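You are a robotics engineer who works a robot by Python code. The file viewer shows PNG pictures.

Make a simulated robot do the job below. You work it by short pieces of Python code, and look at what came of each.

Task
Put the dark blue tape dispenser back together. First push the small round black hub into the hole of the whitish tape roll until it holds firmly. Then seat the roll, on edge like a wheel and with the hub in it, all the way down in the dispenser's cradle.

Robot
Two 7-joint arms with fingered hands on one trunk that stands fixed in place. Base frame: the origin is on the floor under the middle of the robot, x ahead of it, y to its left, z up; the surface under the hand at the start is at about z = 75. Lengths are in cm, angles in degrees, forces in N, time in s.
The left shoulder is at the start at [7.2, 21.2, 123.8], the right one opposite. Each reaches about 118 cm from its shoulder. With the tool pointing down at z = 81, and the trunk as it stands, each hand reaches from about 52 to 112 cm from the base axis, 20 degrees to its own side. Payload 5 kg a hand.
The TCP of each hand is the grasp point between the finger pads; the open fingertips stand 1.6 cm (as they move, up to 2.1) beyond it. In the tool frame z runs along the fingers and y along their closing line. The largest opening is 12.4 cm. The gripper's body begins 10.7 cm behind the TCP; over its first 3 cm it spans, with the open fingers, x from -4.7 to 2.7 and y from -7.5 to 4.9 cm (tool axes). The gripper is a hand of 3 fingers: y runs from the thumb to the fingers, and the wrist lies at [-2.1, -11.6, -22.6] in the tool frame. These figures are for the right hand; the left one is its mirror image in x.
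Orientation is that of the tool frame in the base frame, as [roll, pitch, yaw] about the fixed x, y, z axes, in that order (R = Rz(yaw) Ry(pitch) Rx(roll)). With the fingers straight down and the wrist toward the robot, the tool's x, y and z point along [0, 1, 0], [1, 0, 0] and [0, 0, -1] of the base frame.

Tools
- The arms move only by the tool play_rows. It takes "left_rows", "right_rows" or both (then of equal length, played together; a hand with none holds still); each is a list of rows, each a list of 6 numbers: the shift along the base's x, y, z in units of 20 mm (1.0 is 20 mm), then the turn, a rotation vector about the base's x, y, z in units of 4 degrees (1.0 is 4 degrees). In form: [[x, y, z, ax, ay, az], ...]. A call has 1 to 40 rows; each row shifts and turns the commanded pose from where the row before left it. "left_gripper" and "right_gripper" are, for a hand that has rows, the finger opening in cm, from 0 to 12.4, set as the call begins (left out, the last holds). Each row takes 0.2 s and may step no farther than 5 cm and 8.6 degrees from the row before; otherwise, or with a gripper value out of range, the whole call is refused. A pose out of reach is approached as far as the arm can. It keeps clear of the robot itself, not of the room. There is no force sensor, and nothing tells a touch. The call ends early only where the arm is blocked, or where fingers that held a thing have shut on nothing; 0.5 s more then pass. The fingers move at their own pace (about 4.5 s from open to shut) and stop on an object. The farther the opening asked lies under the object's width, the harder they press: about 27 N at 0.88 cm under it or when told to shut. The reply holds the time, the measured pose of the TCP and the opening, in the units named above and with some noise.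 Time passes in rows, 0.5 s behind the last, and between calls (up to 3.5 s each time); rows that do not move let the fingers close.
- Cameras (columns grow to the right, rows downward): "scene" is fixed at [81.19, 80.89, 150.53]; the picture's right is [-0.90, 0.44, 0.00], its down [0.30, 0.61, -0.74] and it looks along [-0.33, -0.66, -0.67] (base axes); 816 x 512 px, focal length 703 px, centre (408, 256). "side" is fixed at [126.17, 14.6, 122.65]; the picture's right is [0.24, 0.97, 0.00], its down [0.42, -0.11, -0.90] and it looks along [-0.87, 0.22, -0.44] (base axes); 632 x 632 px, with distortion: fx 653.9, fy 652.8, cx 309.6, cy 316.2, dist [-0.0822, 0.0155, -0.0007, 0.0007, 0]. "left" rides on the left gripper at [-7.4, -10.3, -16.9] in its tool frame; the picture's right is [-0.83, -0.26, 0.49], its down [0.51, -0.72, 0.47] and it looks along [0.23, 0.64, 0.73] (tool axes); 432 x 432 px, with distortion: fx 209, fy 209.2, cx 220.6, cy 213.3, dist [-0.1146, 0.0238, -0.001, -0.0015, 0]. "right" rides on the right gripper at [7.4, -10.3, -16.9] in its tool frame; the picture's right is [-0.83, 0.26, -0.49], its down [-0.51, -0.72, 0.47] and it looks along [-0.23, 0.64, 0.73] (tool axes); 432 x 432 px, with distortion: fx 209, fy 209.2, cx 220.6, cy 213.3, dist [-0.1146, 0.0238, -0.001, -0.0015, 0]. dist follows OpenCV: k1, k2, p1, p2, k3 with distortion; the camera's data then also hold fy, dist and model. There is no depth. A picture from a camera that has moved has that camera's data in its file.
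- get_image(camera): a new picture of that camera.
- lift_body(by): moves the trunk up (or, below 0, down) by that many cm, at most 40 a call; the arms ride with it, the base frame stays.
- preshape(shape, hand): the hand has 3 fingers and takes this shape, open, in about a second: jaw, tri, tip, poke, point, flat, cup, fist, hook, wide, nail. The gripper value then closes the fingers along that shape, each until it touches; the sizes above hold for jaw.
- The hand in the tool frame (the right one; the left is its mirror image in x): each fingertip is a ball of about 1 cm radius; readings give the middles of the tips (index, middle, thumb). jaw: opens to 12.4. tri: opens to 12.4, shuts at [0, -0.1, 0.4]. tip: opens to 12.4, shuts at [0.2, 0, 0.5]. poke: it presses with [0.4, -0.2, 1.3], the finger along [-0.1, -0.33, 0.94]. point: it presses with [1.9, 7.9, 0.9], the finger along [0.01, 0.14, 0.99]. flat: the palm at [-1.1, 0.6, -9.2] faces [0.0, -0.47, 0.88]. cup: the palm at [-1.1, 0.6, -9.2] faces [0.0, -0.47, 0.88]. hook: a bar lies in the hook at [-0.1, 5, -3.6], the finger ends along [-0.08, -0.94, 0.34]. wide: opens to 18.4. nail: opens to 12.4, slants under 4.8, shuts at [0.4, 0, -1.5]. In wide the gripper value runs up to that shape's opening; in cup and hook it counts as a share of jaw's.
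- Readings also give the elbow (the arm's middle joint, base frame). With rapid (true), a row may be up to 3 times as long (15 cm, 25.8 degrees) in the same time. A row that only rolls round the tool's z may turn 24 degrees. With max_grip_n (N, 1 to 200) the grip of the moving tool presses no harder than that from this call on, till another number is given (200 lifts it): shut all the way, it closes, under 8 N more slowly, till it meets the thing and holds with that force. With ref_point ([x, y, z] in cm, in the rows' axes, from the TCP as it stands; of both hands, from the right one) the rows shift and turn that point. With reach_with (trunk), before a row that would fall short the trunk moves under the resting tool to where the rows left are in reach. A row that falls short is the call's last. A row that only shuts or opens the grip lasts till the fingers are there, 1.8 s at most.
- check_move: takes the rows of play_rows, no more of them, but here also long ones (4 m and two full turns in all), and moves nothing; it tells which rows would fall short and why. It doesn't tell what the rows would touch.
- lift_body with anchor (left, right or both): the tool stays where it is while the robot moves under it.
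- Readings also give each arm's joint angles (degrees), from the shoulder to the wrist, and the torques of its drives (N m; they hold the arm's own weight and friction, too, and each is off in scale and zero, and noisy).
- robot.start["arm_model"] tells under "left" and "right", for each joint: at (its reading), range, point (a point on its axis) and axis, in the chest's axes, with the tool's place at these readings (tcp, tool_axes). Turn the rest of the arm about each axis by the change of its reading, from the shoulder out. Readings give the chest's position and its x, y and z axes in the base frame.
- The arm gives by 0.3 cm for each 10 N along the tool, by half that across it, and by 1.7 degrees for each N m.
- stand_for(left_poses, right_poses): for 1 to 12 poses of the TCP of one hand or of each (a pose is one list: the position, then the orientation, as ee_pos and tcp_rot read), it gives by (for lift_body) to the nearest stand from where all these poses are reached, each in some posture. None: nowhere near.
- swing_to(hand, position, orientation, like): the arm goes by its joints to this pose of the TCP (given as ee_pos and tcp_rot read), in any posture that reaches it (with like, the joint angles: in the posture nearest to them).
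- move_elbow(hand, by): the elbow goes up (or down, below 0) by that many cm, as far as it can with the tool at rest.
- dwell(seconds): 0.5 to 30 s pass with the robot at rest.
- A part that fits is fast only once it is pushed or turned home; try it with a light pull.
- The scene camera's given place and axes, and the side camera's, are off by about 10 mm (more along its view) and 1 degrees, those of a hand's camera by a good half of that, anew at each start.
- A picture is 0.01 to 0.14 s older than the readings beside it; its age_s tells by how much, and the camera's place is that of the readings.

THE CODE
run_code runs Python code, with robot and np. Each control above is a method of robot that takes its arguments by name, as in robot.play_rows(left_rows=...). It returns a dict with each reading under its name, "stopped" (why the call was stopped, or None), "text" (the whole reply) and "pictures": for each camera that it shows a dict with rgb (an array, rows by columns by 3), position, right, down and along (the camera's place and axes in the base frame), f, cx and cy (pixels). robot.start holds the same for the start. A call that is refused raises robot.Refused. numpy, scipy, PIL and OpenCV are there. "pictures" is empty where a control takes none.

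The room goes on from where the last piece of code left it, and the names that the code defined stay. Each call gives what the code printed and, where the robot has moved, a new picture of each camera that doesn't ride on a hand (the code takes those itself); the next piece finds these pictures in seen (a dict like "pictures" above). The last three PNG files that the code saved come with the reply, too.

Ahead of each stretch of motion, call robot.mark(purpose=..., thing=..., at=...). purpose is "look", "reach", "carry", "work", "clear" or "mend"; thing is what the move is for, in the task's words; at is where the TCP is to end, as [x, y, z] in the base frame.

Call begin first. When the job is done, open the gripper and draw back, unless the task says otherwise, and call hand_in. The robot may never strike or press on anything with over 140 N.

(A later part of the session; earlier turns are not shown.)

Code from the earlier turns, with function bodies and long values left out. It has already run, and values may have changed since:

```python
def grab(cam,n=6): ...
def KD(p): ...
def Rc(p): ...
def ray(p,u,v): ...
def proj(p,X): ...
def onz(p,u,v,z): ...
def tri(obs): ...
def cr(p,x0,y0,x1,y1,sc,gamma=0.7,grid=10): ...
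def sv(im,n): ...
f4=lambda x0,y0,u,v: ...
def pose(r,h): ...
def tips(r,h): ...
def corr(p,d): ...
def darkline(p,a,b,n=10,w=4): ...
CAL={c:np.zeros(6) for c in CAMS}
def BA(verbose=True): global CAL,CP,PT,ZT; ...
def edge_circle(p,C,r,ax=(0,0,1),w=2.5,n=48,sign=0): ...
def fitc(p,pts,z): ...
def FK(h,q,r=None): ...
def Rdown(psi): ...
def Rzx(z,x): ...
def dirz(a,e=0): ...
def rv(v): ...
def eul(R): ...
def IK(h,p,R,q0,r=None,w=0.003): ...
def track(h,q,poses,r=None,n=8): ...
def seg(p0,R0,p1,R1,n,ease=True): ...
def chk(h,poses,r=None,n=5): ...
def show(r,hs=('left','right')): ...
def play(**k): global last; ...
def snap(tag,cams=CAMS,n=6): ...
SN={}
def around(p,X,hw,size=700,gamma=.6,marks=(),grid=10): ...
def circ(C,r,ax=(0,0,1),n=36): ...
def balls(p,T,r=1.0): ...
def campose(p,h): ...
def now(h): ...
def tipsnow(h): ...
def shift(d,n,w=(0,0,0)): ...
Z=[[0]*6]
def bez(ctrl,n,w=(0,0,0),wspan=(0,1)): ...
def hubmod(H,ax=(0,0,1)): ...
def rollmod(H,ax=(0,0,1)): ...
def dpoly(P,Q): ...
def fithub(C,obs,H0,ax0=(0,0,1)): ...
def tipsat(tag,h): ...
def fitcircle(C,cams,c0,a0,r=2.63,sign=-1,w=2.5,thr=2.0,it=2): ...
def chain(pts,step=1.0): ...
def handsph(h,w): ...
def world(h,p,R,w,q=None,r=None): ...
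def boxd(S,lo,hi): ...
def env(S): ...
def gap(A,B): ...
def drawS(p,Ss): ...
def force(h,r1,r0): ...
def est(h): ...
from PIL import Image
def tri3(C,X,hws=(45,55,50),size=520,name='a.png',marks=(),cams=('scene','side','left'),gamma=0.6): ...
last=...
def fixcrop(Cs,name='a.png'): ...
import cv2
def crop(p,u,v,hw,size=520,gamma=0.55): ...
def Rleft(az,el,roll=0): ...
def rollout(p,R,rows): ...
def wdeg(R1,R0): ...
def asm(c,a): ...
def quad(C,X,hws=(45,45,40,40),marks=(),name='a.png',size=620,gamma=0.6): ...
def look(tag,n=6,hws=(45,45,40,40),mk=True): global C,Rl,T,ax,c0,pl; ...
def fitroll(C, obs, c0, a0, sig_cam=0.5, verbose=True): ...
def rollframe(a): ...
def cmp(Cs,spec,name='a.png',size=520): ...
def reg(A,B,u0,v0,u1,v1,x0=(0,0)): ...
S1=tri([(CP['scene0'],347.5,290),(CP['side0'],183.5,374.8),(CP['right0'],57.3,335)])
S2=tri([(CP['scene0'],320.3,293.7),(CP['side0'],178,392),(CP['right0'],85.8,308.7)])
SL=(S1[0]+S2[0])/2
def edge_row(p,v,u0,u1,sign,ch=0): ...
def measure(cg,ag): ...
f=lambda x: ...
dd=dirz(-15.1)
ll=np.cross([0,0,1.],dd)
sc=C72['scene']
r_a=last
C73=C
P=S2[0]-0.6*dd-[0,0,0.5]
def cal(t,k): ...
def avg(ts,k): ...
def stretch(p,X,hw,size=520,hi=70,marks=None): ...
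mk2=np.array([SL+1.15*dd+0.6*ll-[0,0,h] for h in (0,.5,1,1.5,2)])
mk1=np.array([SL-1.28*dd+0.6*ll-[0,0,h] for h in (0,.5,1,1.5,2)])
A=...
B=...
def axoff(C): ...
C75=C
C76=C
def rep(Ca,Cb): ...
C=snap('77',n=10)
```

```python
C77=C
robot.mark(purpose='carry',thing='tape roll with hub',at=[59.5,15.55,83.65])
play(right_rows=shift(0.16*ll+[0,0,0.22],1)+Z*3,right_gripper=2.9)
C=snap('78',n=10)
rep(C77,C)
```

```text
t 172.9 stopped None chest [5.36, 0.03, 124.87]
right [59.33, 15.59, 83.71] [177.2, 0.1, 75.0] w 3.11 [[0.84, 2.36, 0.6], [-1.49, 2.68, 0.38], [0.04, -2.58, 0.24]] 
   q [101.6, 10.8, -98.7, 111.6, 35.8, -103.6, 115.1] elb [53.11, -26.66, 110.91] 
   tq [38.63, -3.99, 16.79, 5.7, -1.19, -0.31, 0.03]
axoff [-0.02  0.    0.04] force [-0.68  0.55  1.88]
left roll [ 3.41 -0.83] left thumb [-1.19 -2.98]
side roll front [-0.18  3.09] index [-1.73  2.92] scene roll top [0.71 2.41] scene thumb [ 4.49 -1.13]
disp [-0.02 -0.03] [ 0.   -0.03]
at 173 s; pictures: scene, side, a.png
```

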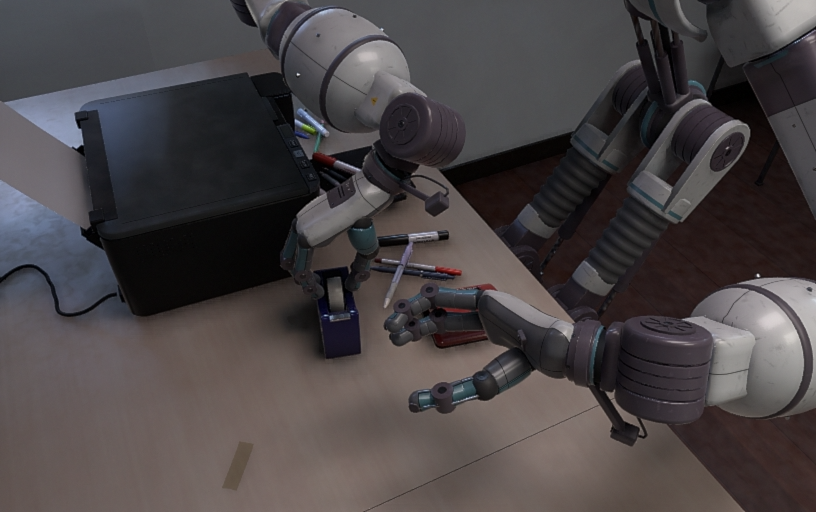

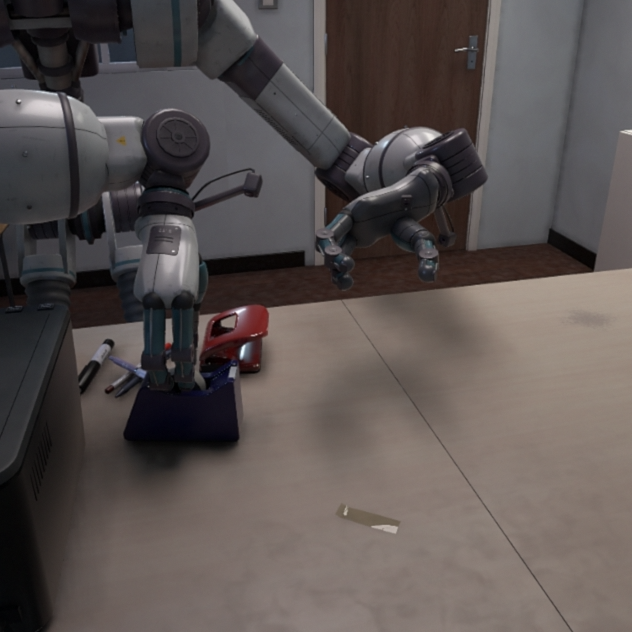

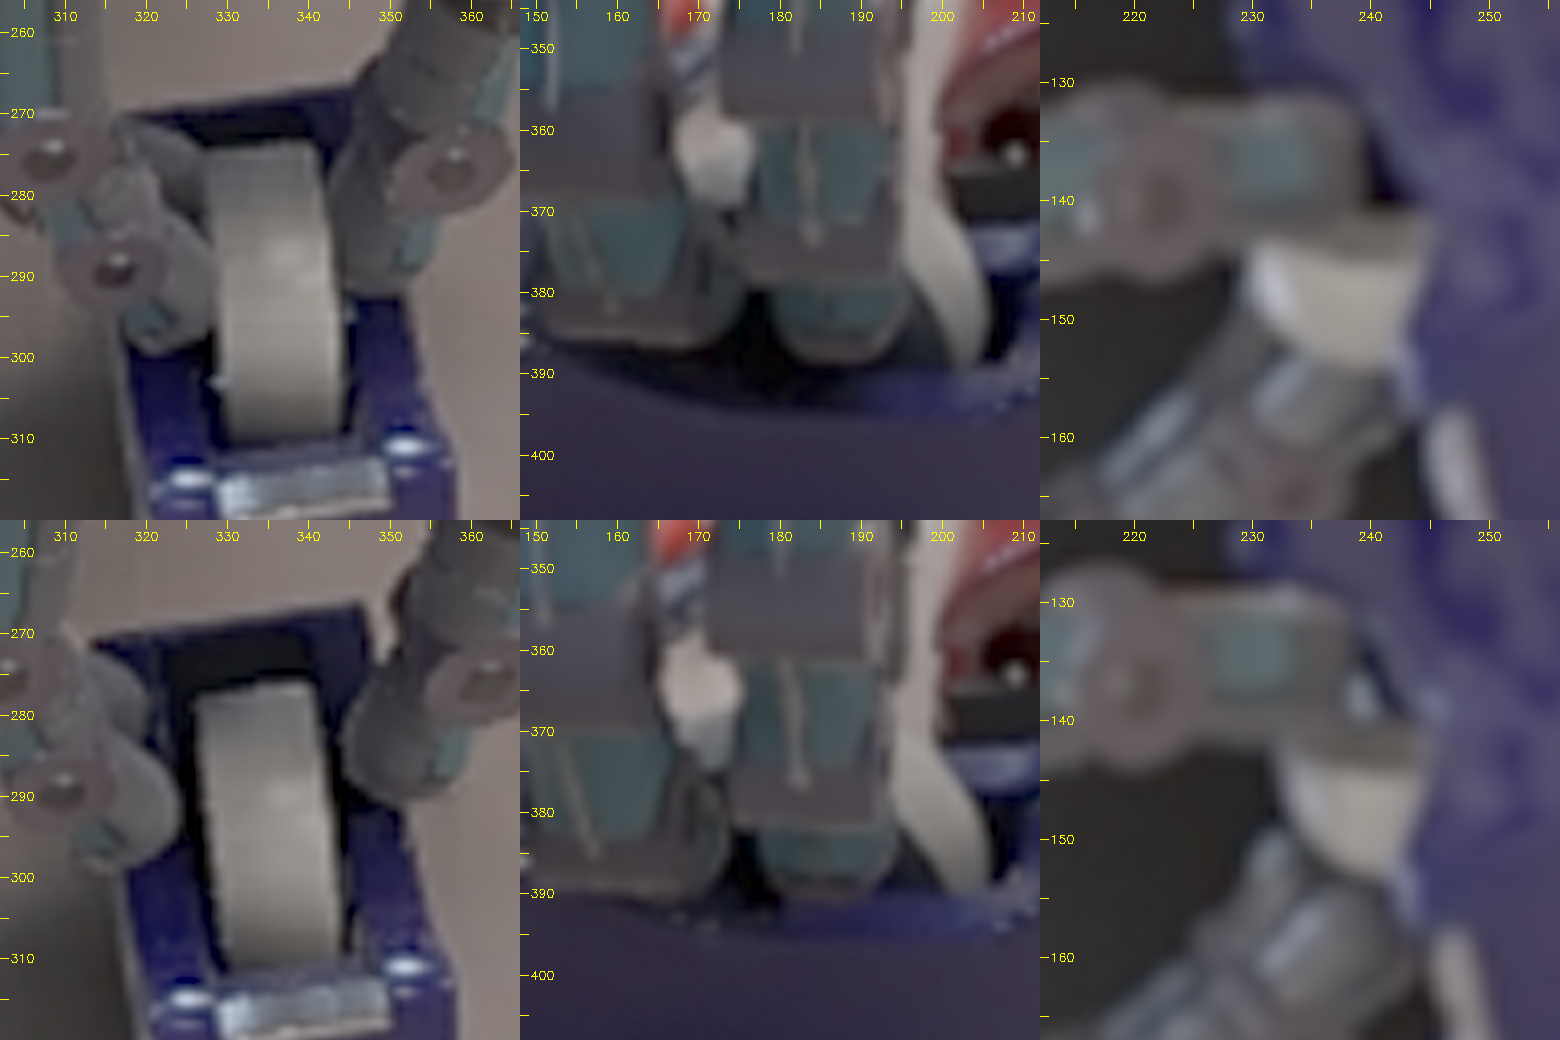

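```python
pr,Rr=est('right')
robot.mark(purpose='clear',thing='tape roll in the dispenser',at=[float(pr[0]+0.5),float(pr[1]+1),float(pr[2]+8)])
rows=bez([[0,0,0],[0,0.1,4],[0.5,1,8]],8)
t=robot.check_move(right_rows=rows)['text'];print(t)
if t.startswith('every row'):
    play(right_rows=rows,right_gripper=6.5)
C=snap('79',n=14)
cg=np.array([59.13,15.32,80.95])
ims=[around(C[k],cg+[0,0,1],hw,700,gamma=0.5) for k,hw in zip(['scene','side','left','right'],(34,34,24,36))]
Image.fromarray(np.vstack([np.hstack(ims[:2]),np.hstack(ims[2:])]).astype(np.uint8)).save('b.png')
quad(C,cg+[0,0,1],hws=(34,34,24,36),size=700,gamma=0.5,marks=[(asm(cg,dd),(0,255,0)),(np.array([S1[0],S2[0]]),(255,0,0))])
```

```text
every row is in reach
right fingertips at the last pose, as now bent (base frame): [[62.5, 16.7, 91.3], [62.1, 14.4, 91.4], [57.4, 17.2, 91.2]]
t 175.0 stopped None chest [5.4, 0.03, 124.81]
right [59.89, 16.62, 91.67] [177.2, 0.0, 75.0] w 6.36 [[0.79, 4.2, 0.52], [-1.48, 4.17, 0.44], [-0.06, -4.28, 0.42]] 
   q [109.8, 9.5, -96.3, 113.1, 44.9, -105.2, 115.8] elb [54.34, -25.39, 117.35] 
   tq [39.74, -2.46, 17.94, 3.46, -1.08, -0.28, 0.07]
at 175 s; pictures: scene, side, b.png, a.png
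```

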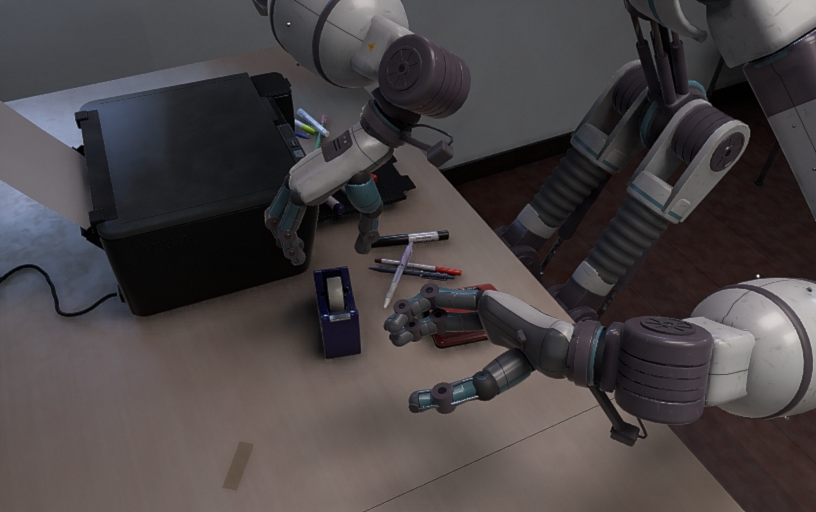

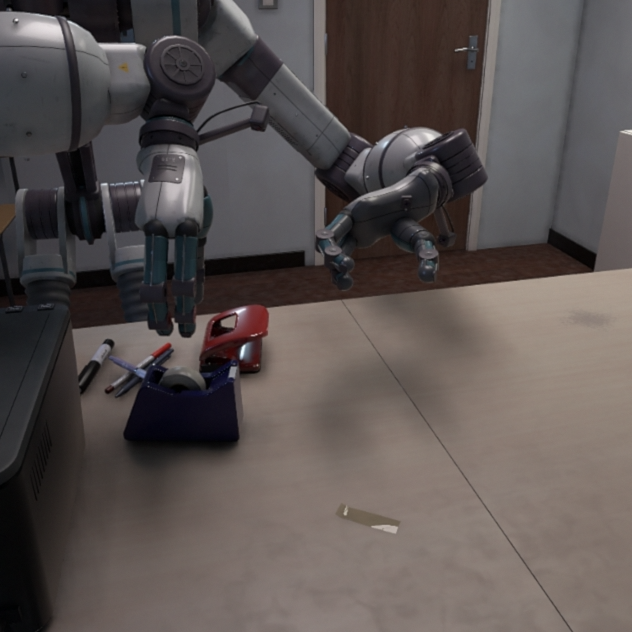

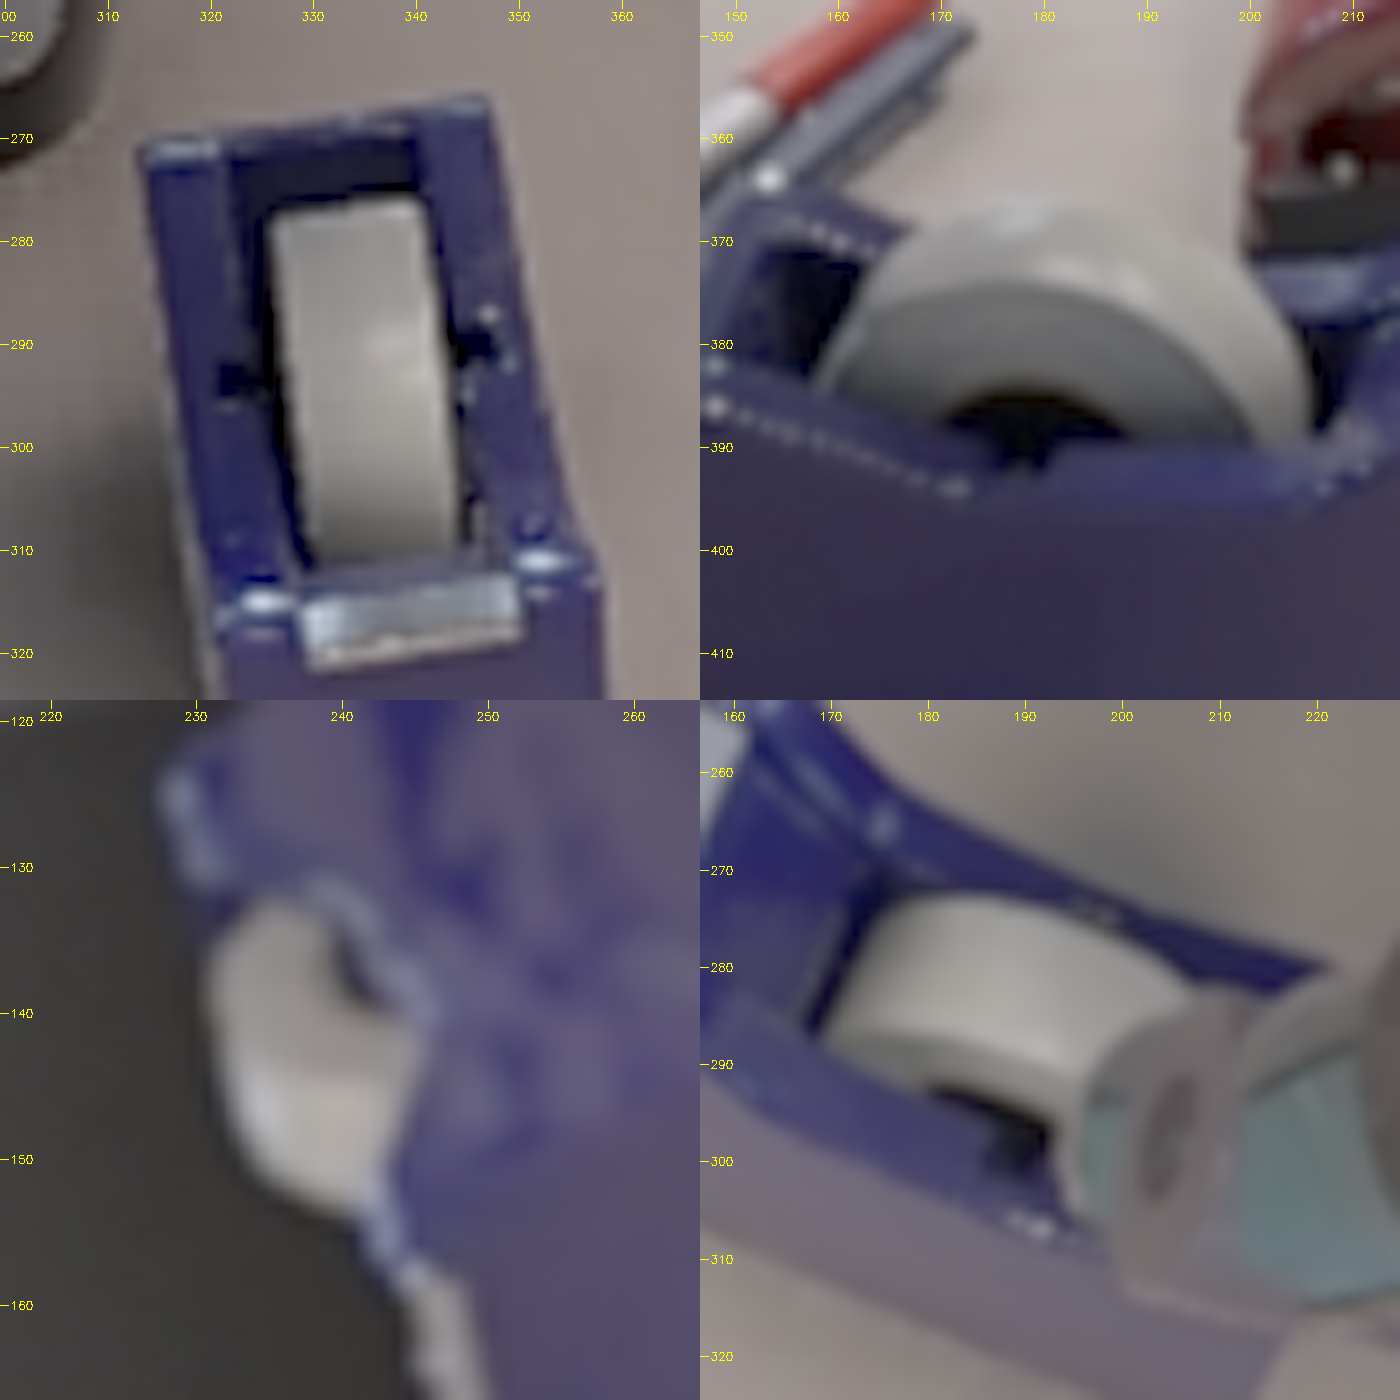

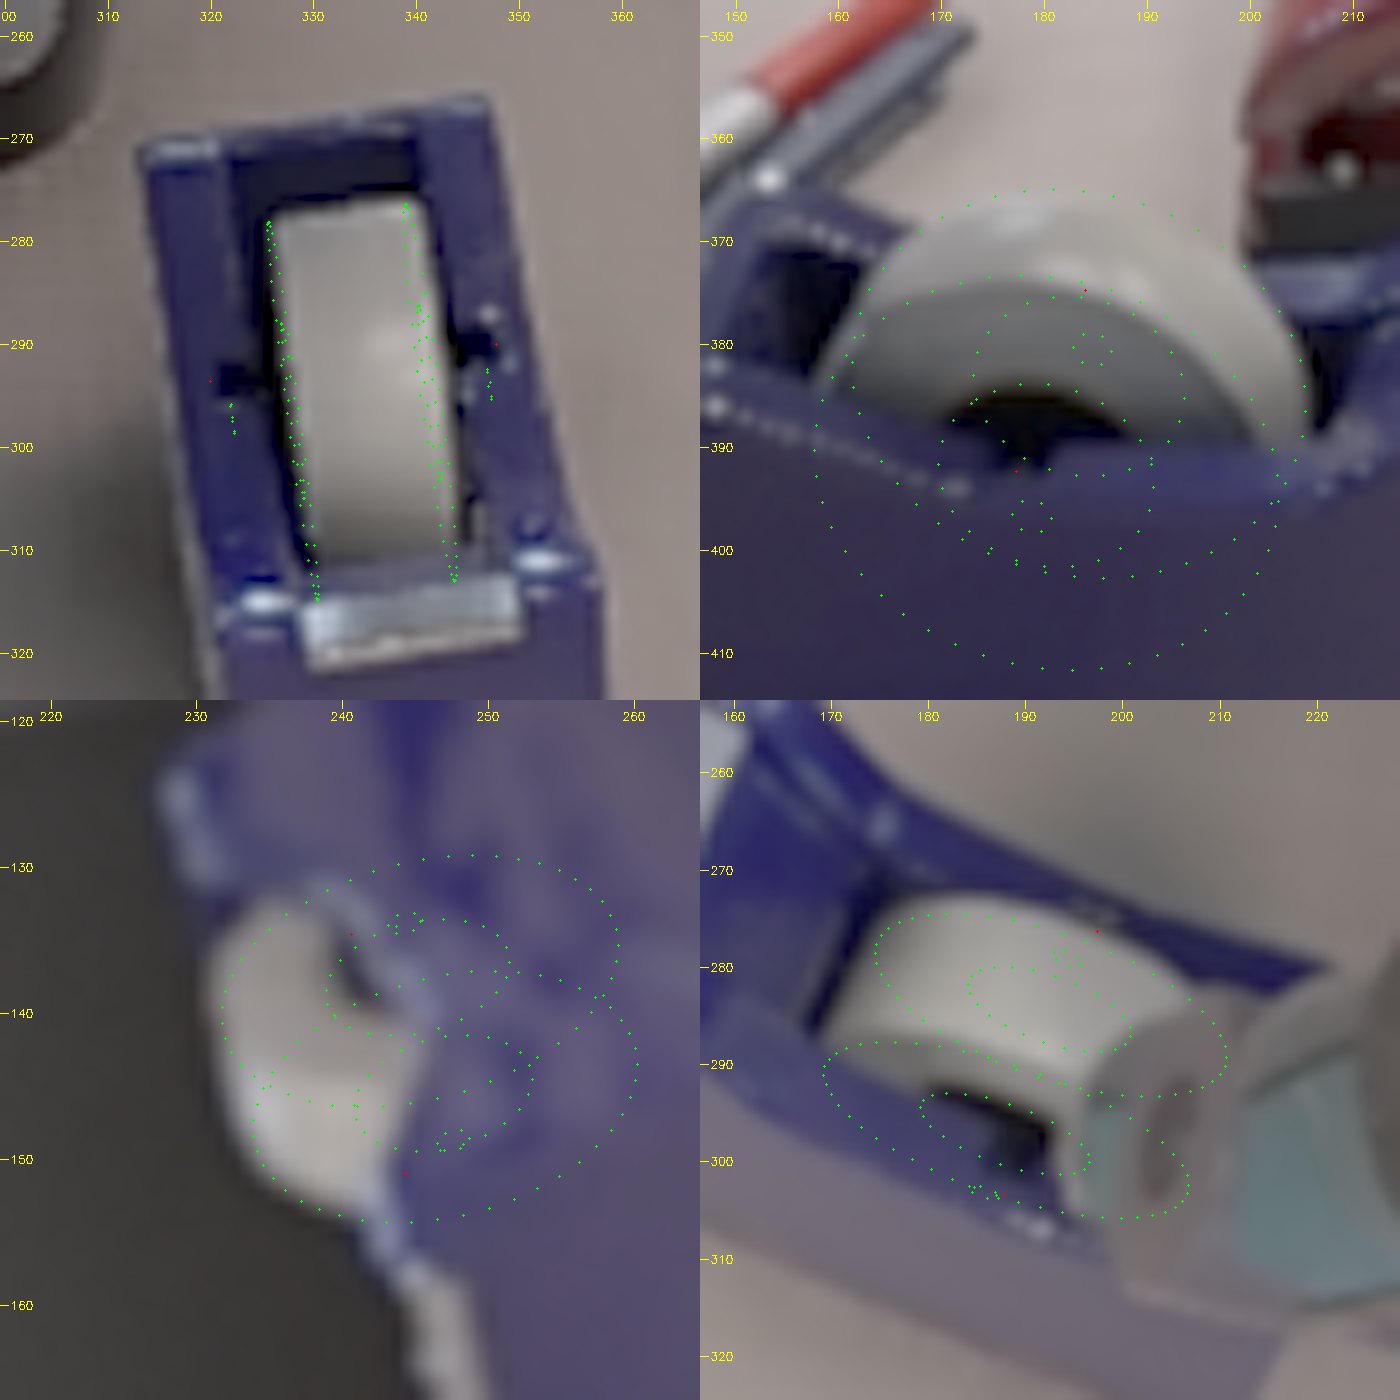

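```python
pts,st=edge_circle(C['side'],cg+dd*.95,2.63,dd,2.0,72,1);P1=pts[(pts[:,1]<386)&(pts[:,0]>163)&(st>6)]
pts,st=edge_circle(C['side'],cg+dd*.95,1.27,dd,2.0,48,1);P2=pts[(pts[:,1]<387.5)&(st>4)]
Lf=[(edge_row(C['scene'],v,323,333,1),v) for v in (281,287,293,299,305)];Rt=[(edge_row(C['scene'],v,337,347,-1),v) for v in (280,286,292,298,304)]
fitroll(C,[('scene',.95,2.63,Lf),('scene',-.95,2.63,Rt),('side',.95,2.63,P1),('side',.95,1.27,P2)],cg,dd,sig_cam=0.01)
pr,Rr=est('right')
rows=seg(pr,Rr,pr+[1.5,0,4.5],Rr,6)
t=robot.check_move(right_rows=rows)['text'];print(t)
if t.startswith('every row'):
    robot.mark(purpose='clear',thing='tape dispenser',at=[float(x) for x in pr+[1.5,0,4.5]])
    play(right_rows=rows,right_gripper=10)
C=snap('80',n=6)
for name,k,box in [('dispenser','side',(120,400,250,445)),('punch','side',(222,303,272,360)),('pens','scene',(366,226,466,280)),('tray','scene',(345,150,418,220)),('printer','scene',(70,90,250,315))]:
    print(name,reg(CP[k+'0'],C[k],*box))
```

```text
roll [59.   15.21 80.87] az -16.1 el -0.2 {'scene': [-0.0, -0.0], 'side': [0.0, -0.0]} rms 0.39
every row is in reach
right fingertips at the last pose, as now bent (base frame): [[65.7, 16.2, 95.9], [65.1, 14.0, 95.9], [57.3, 17.7, 95.5]]
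t 176.6 stopped None chest [5.44, 0.04, 124.7]
right [61.33, 16.62, 96.3] [177.1, 0.1, 74.9] w 9.96 [[0.86, 5.88, 0.5], [-1.54, 5.86, 0.5], [0.02, -6.11, 0.33]] 
   q [115.6, 9.8, -95.5, 112.6, 50.7, -103.8, 115.2] elb [54.8, -25.65, 122.09] 
   tq [40.2, -1.44, 18.62, 2.61, -1.16, -0.34, -0.03]
dispenser [-0.18  0.02]
punch [-0.02  0.01]
pens [-0.02  0.01]
tray [0.12 0.04]
printer [0.   0.03]
at 177 s; pictures: scene, side
```

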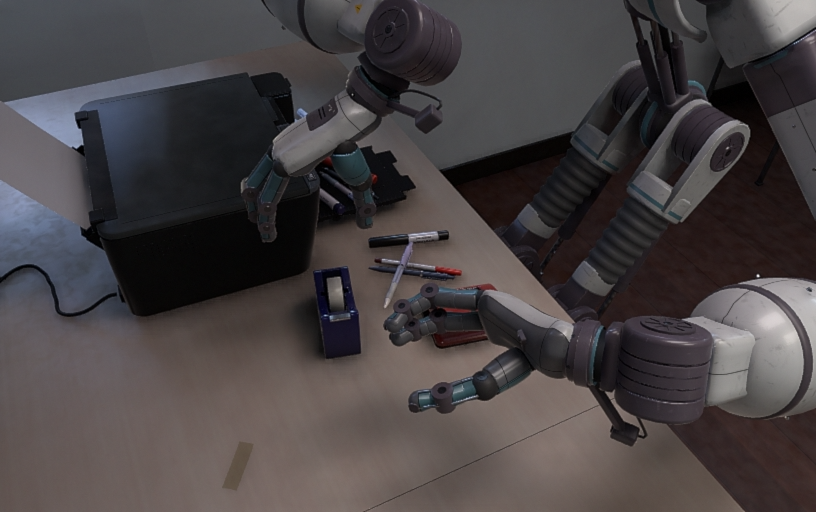

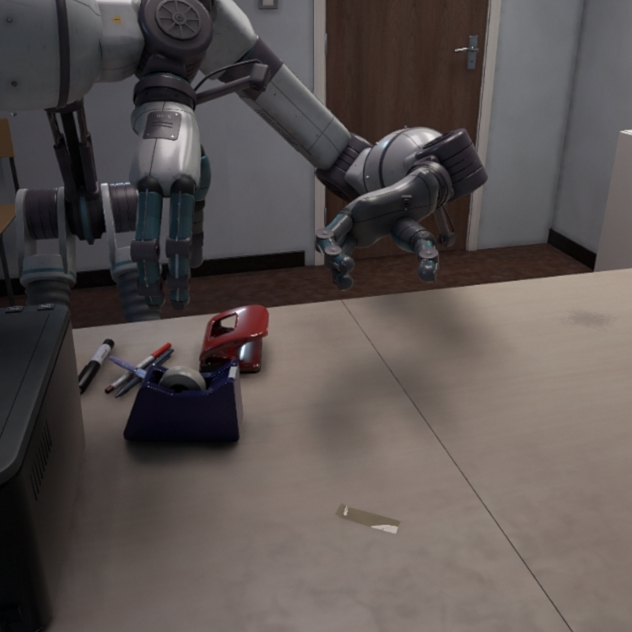

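Request:
hand_in()

```text
Handed in.
```

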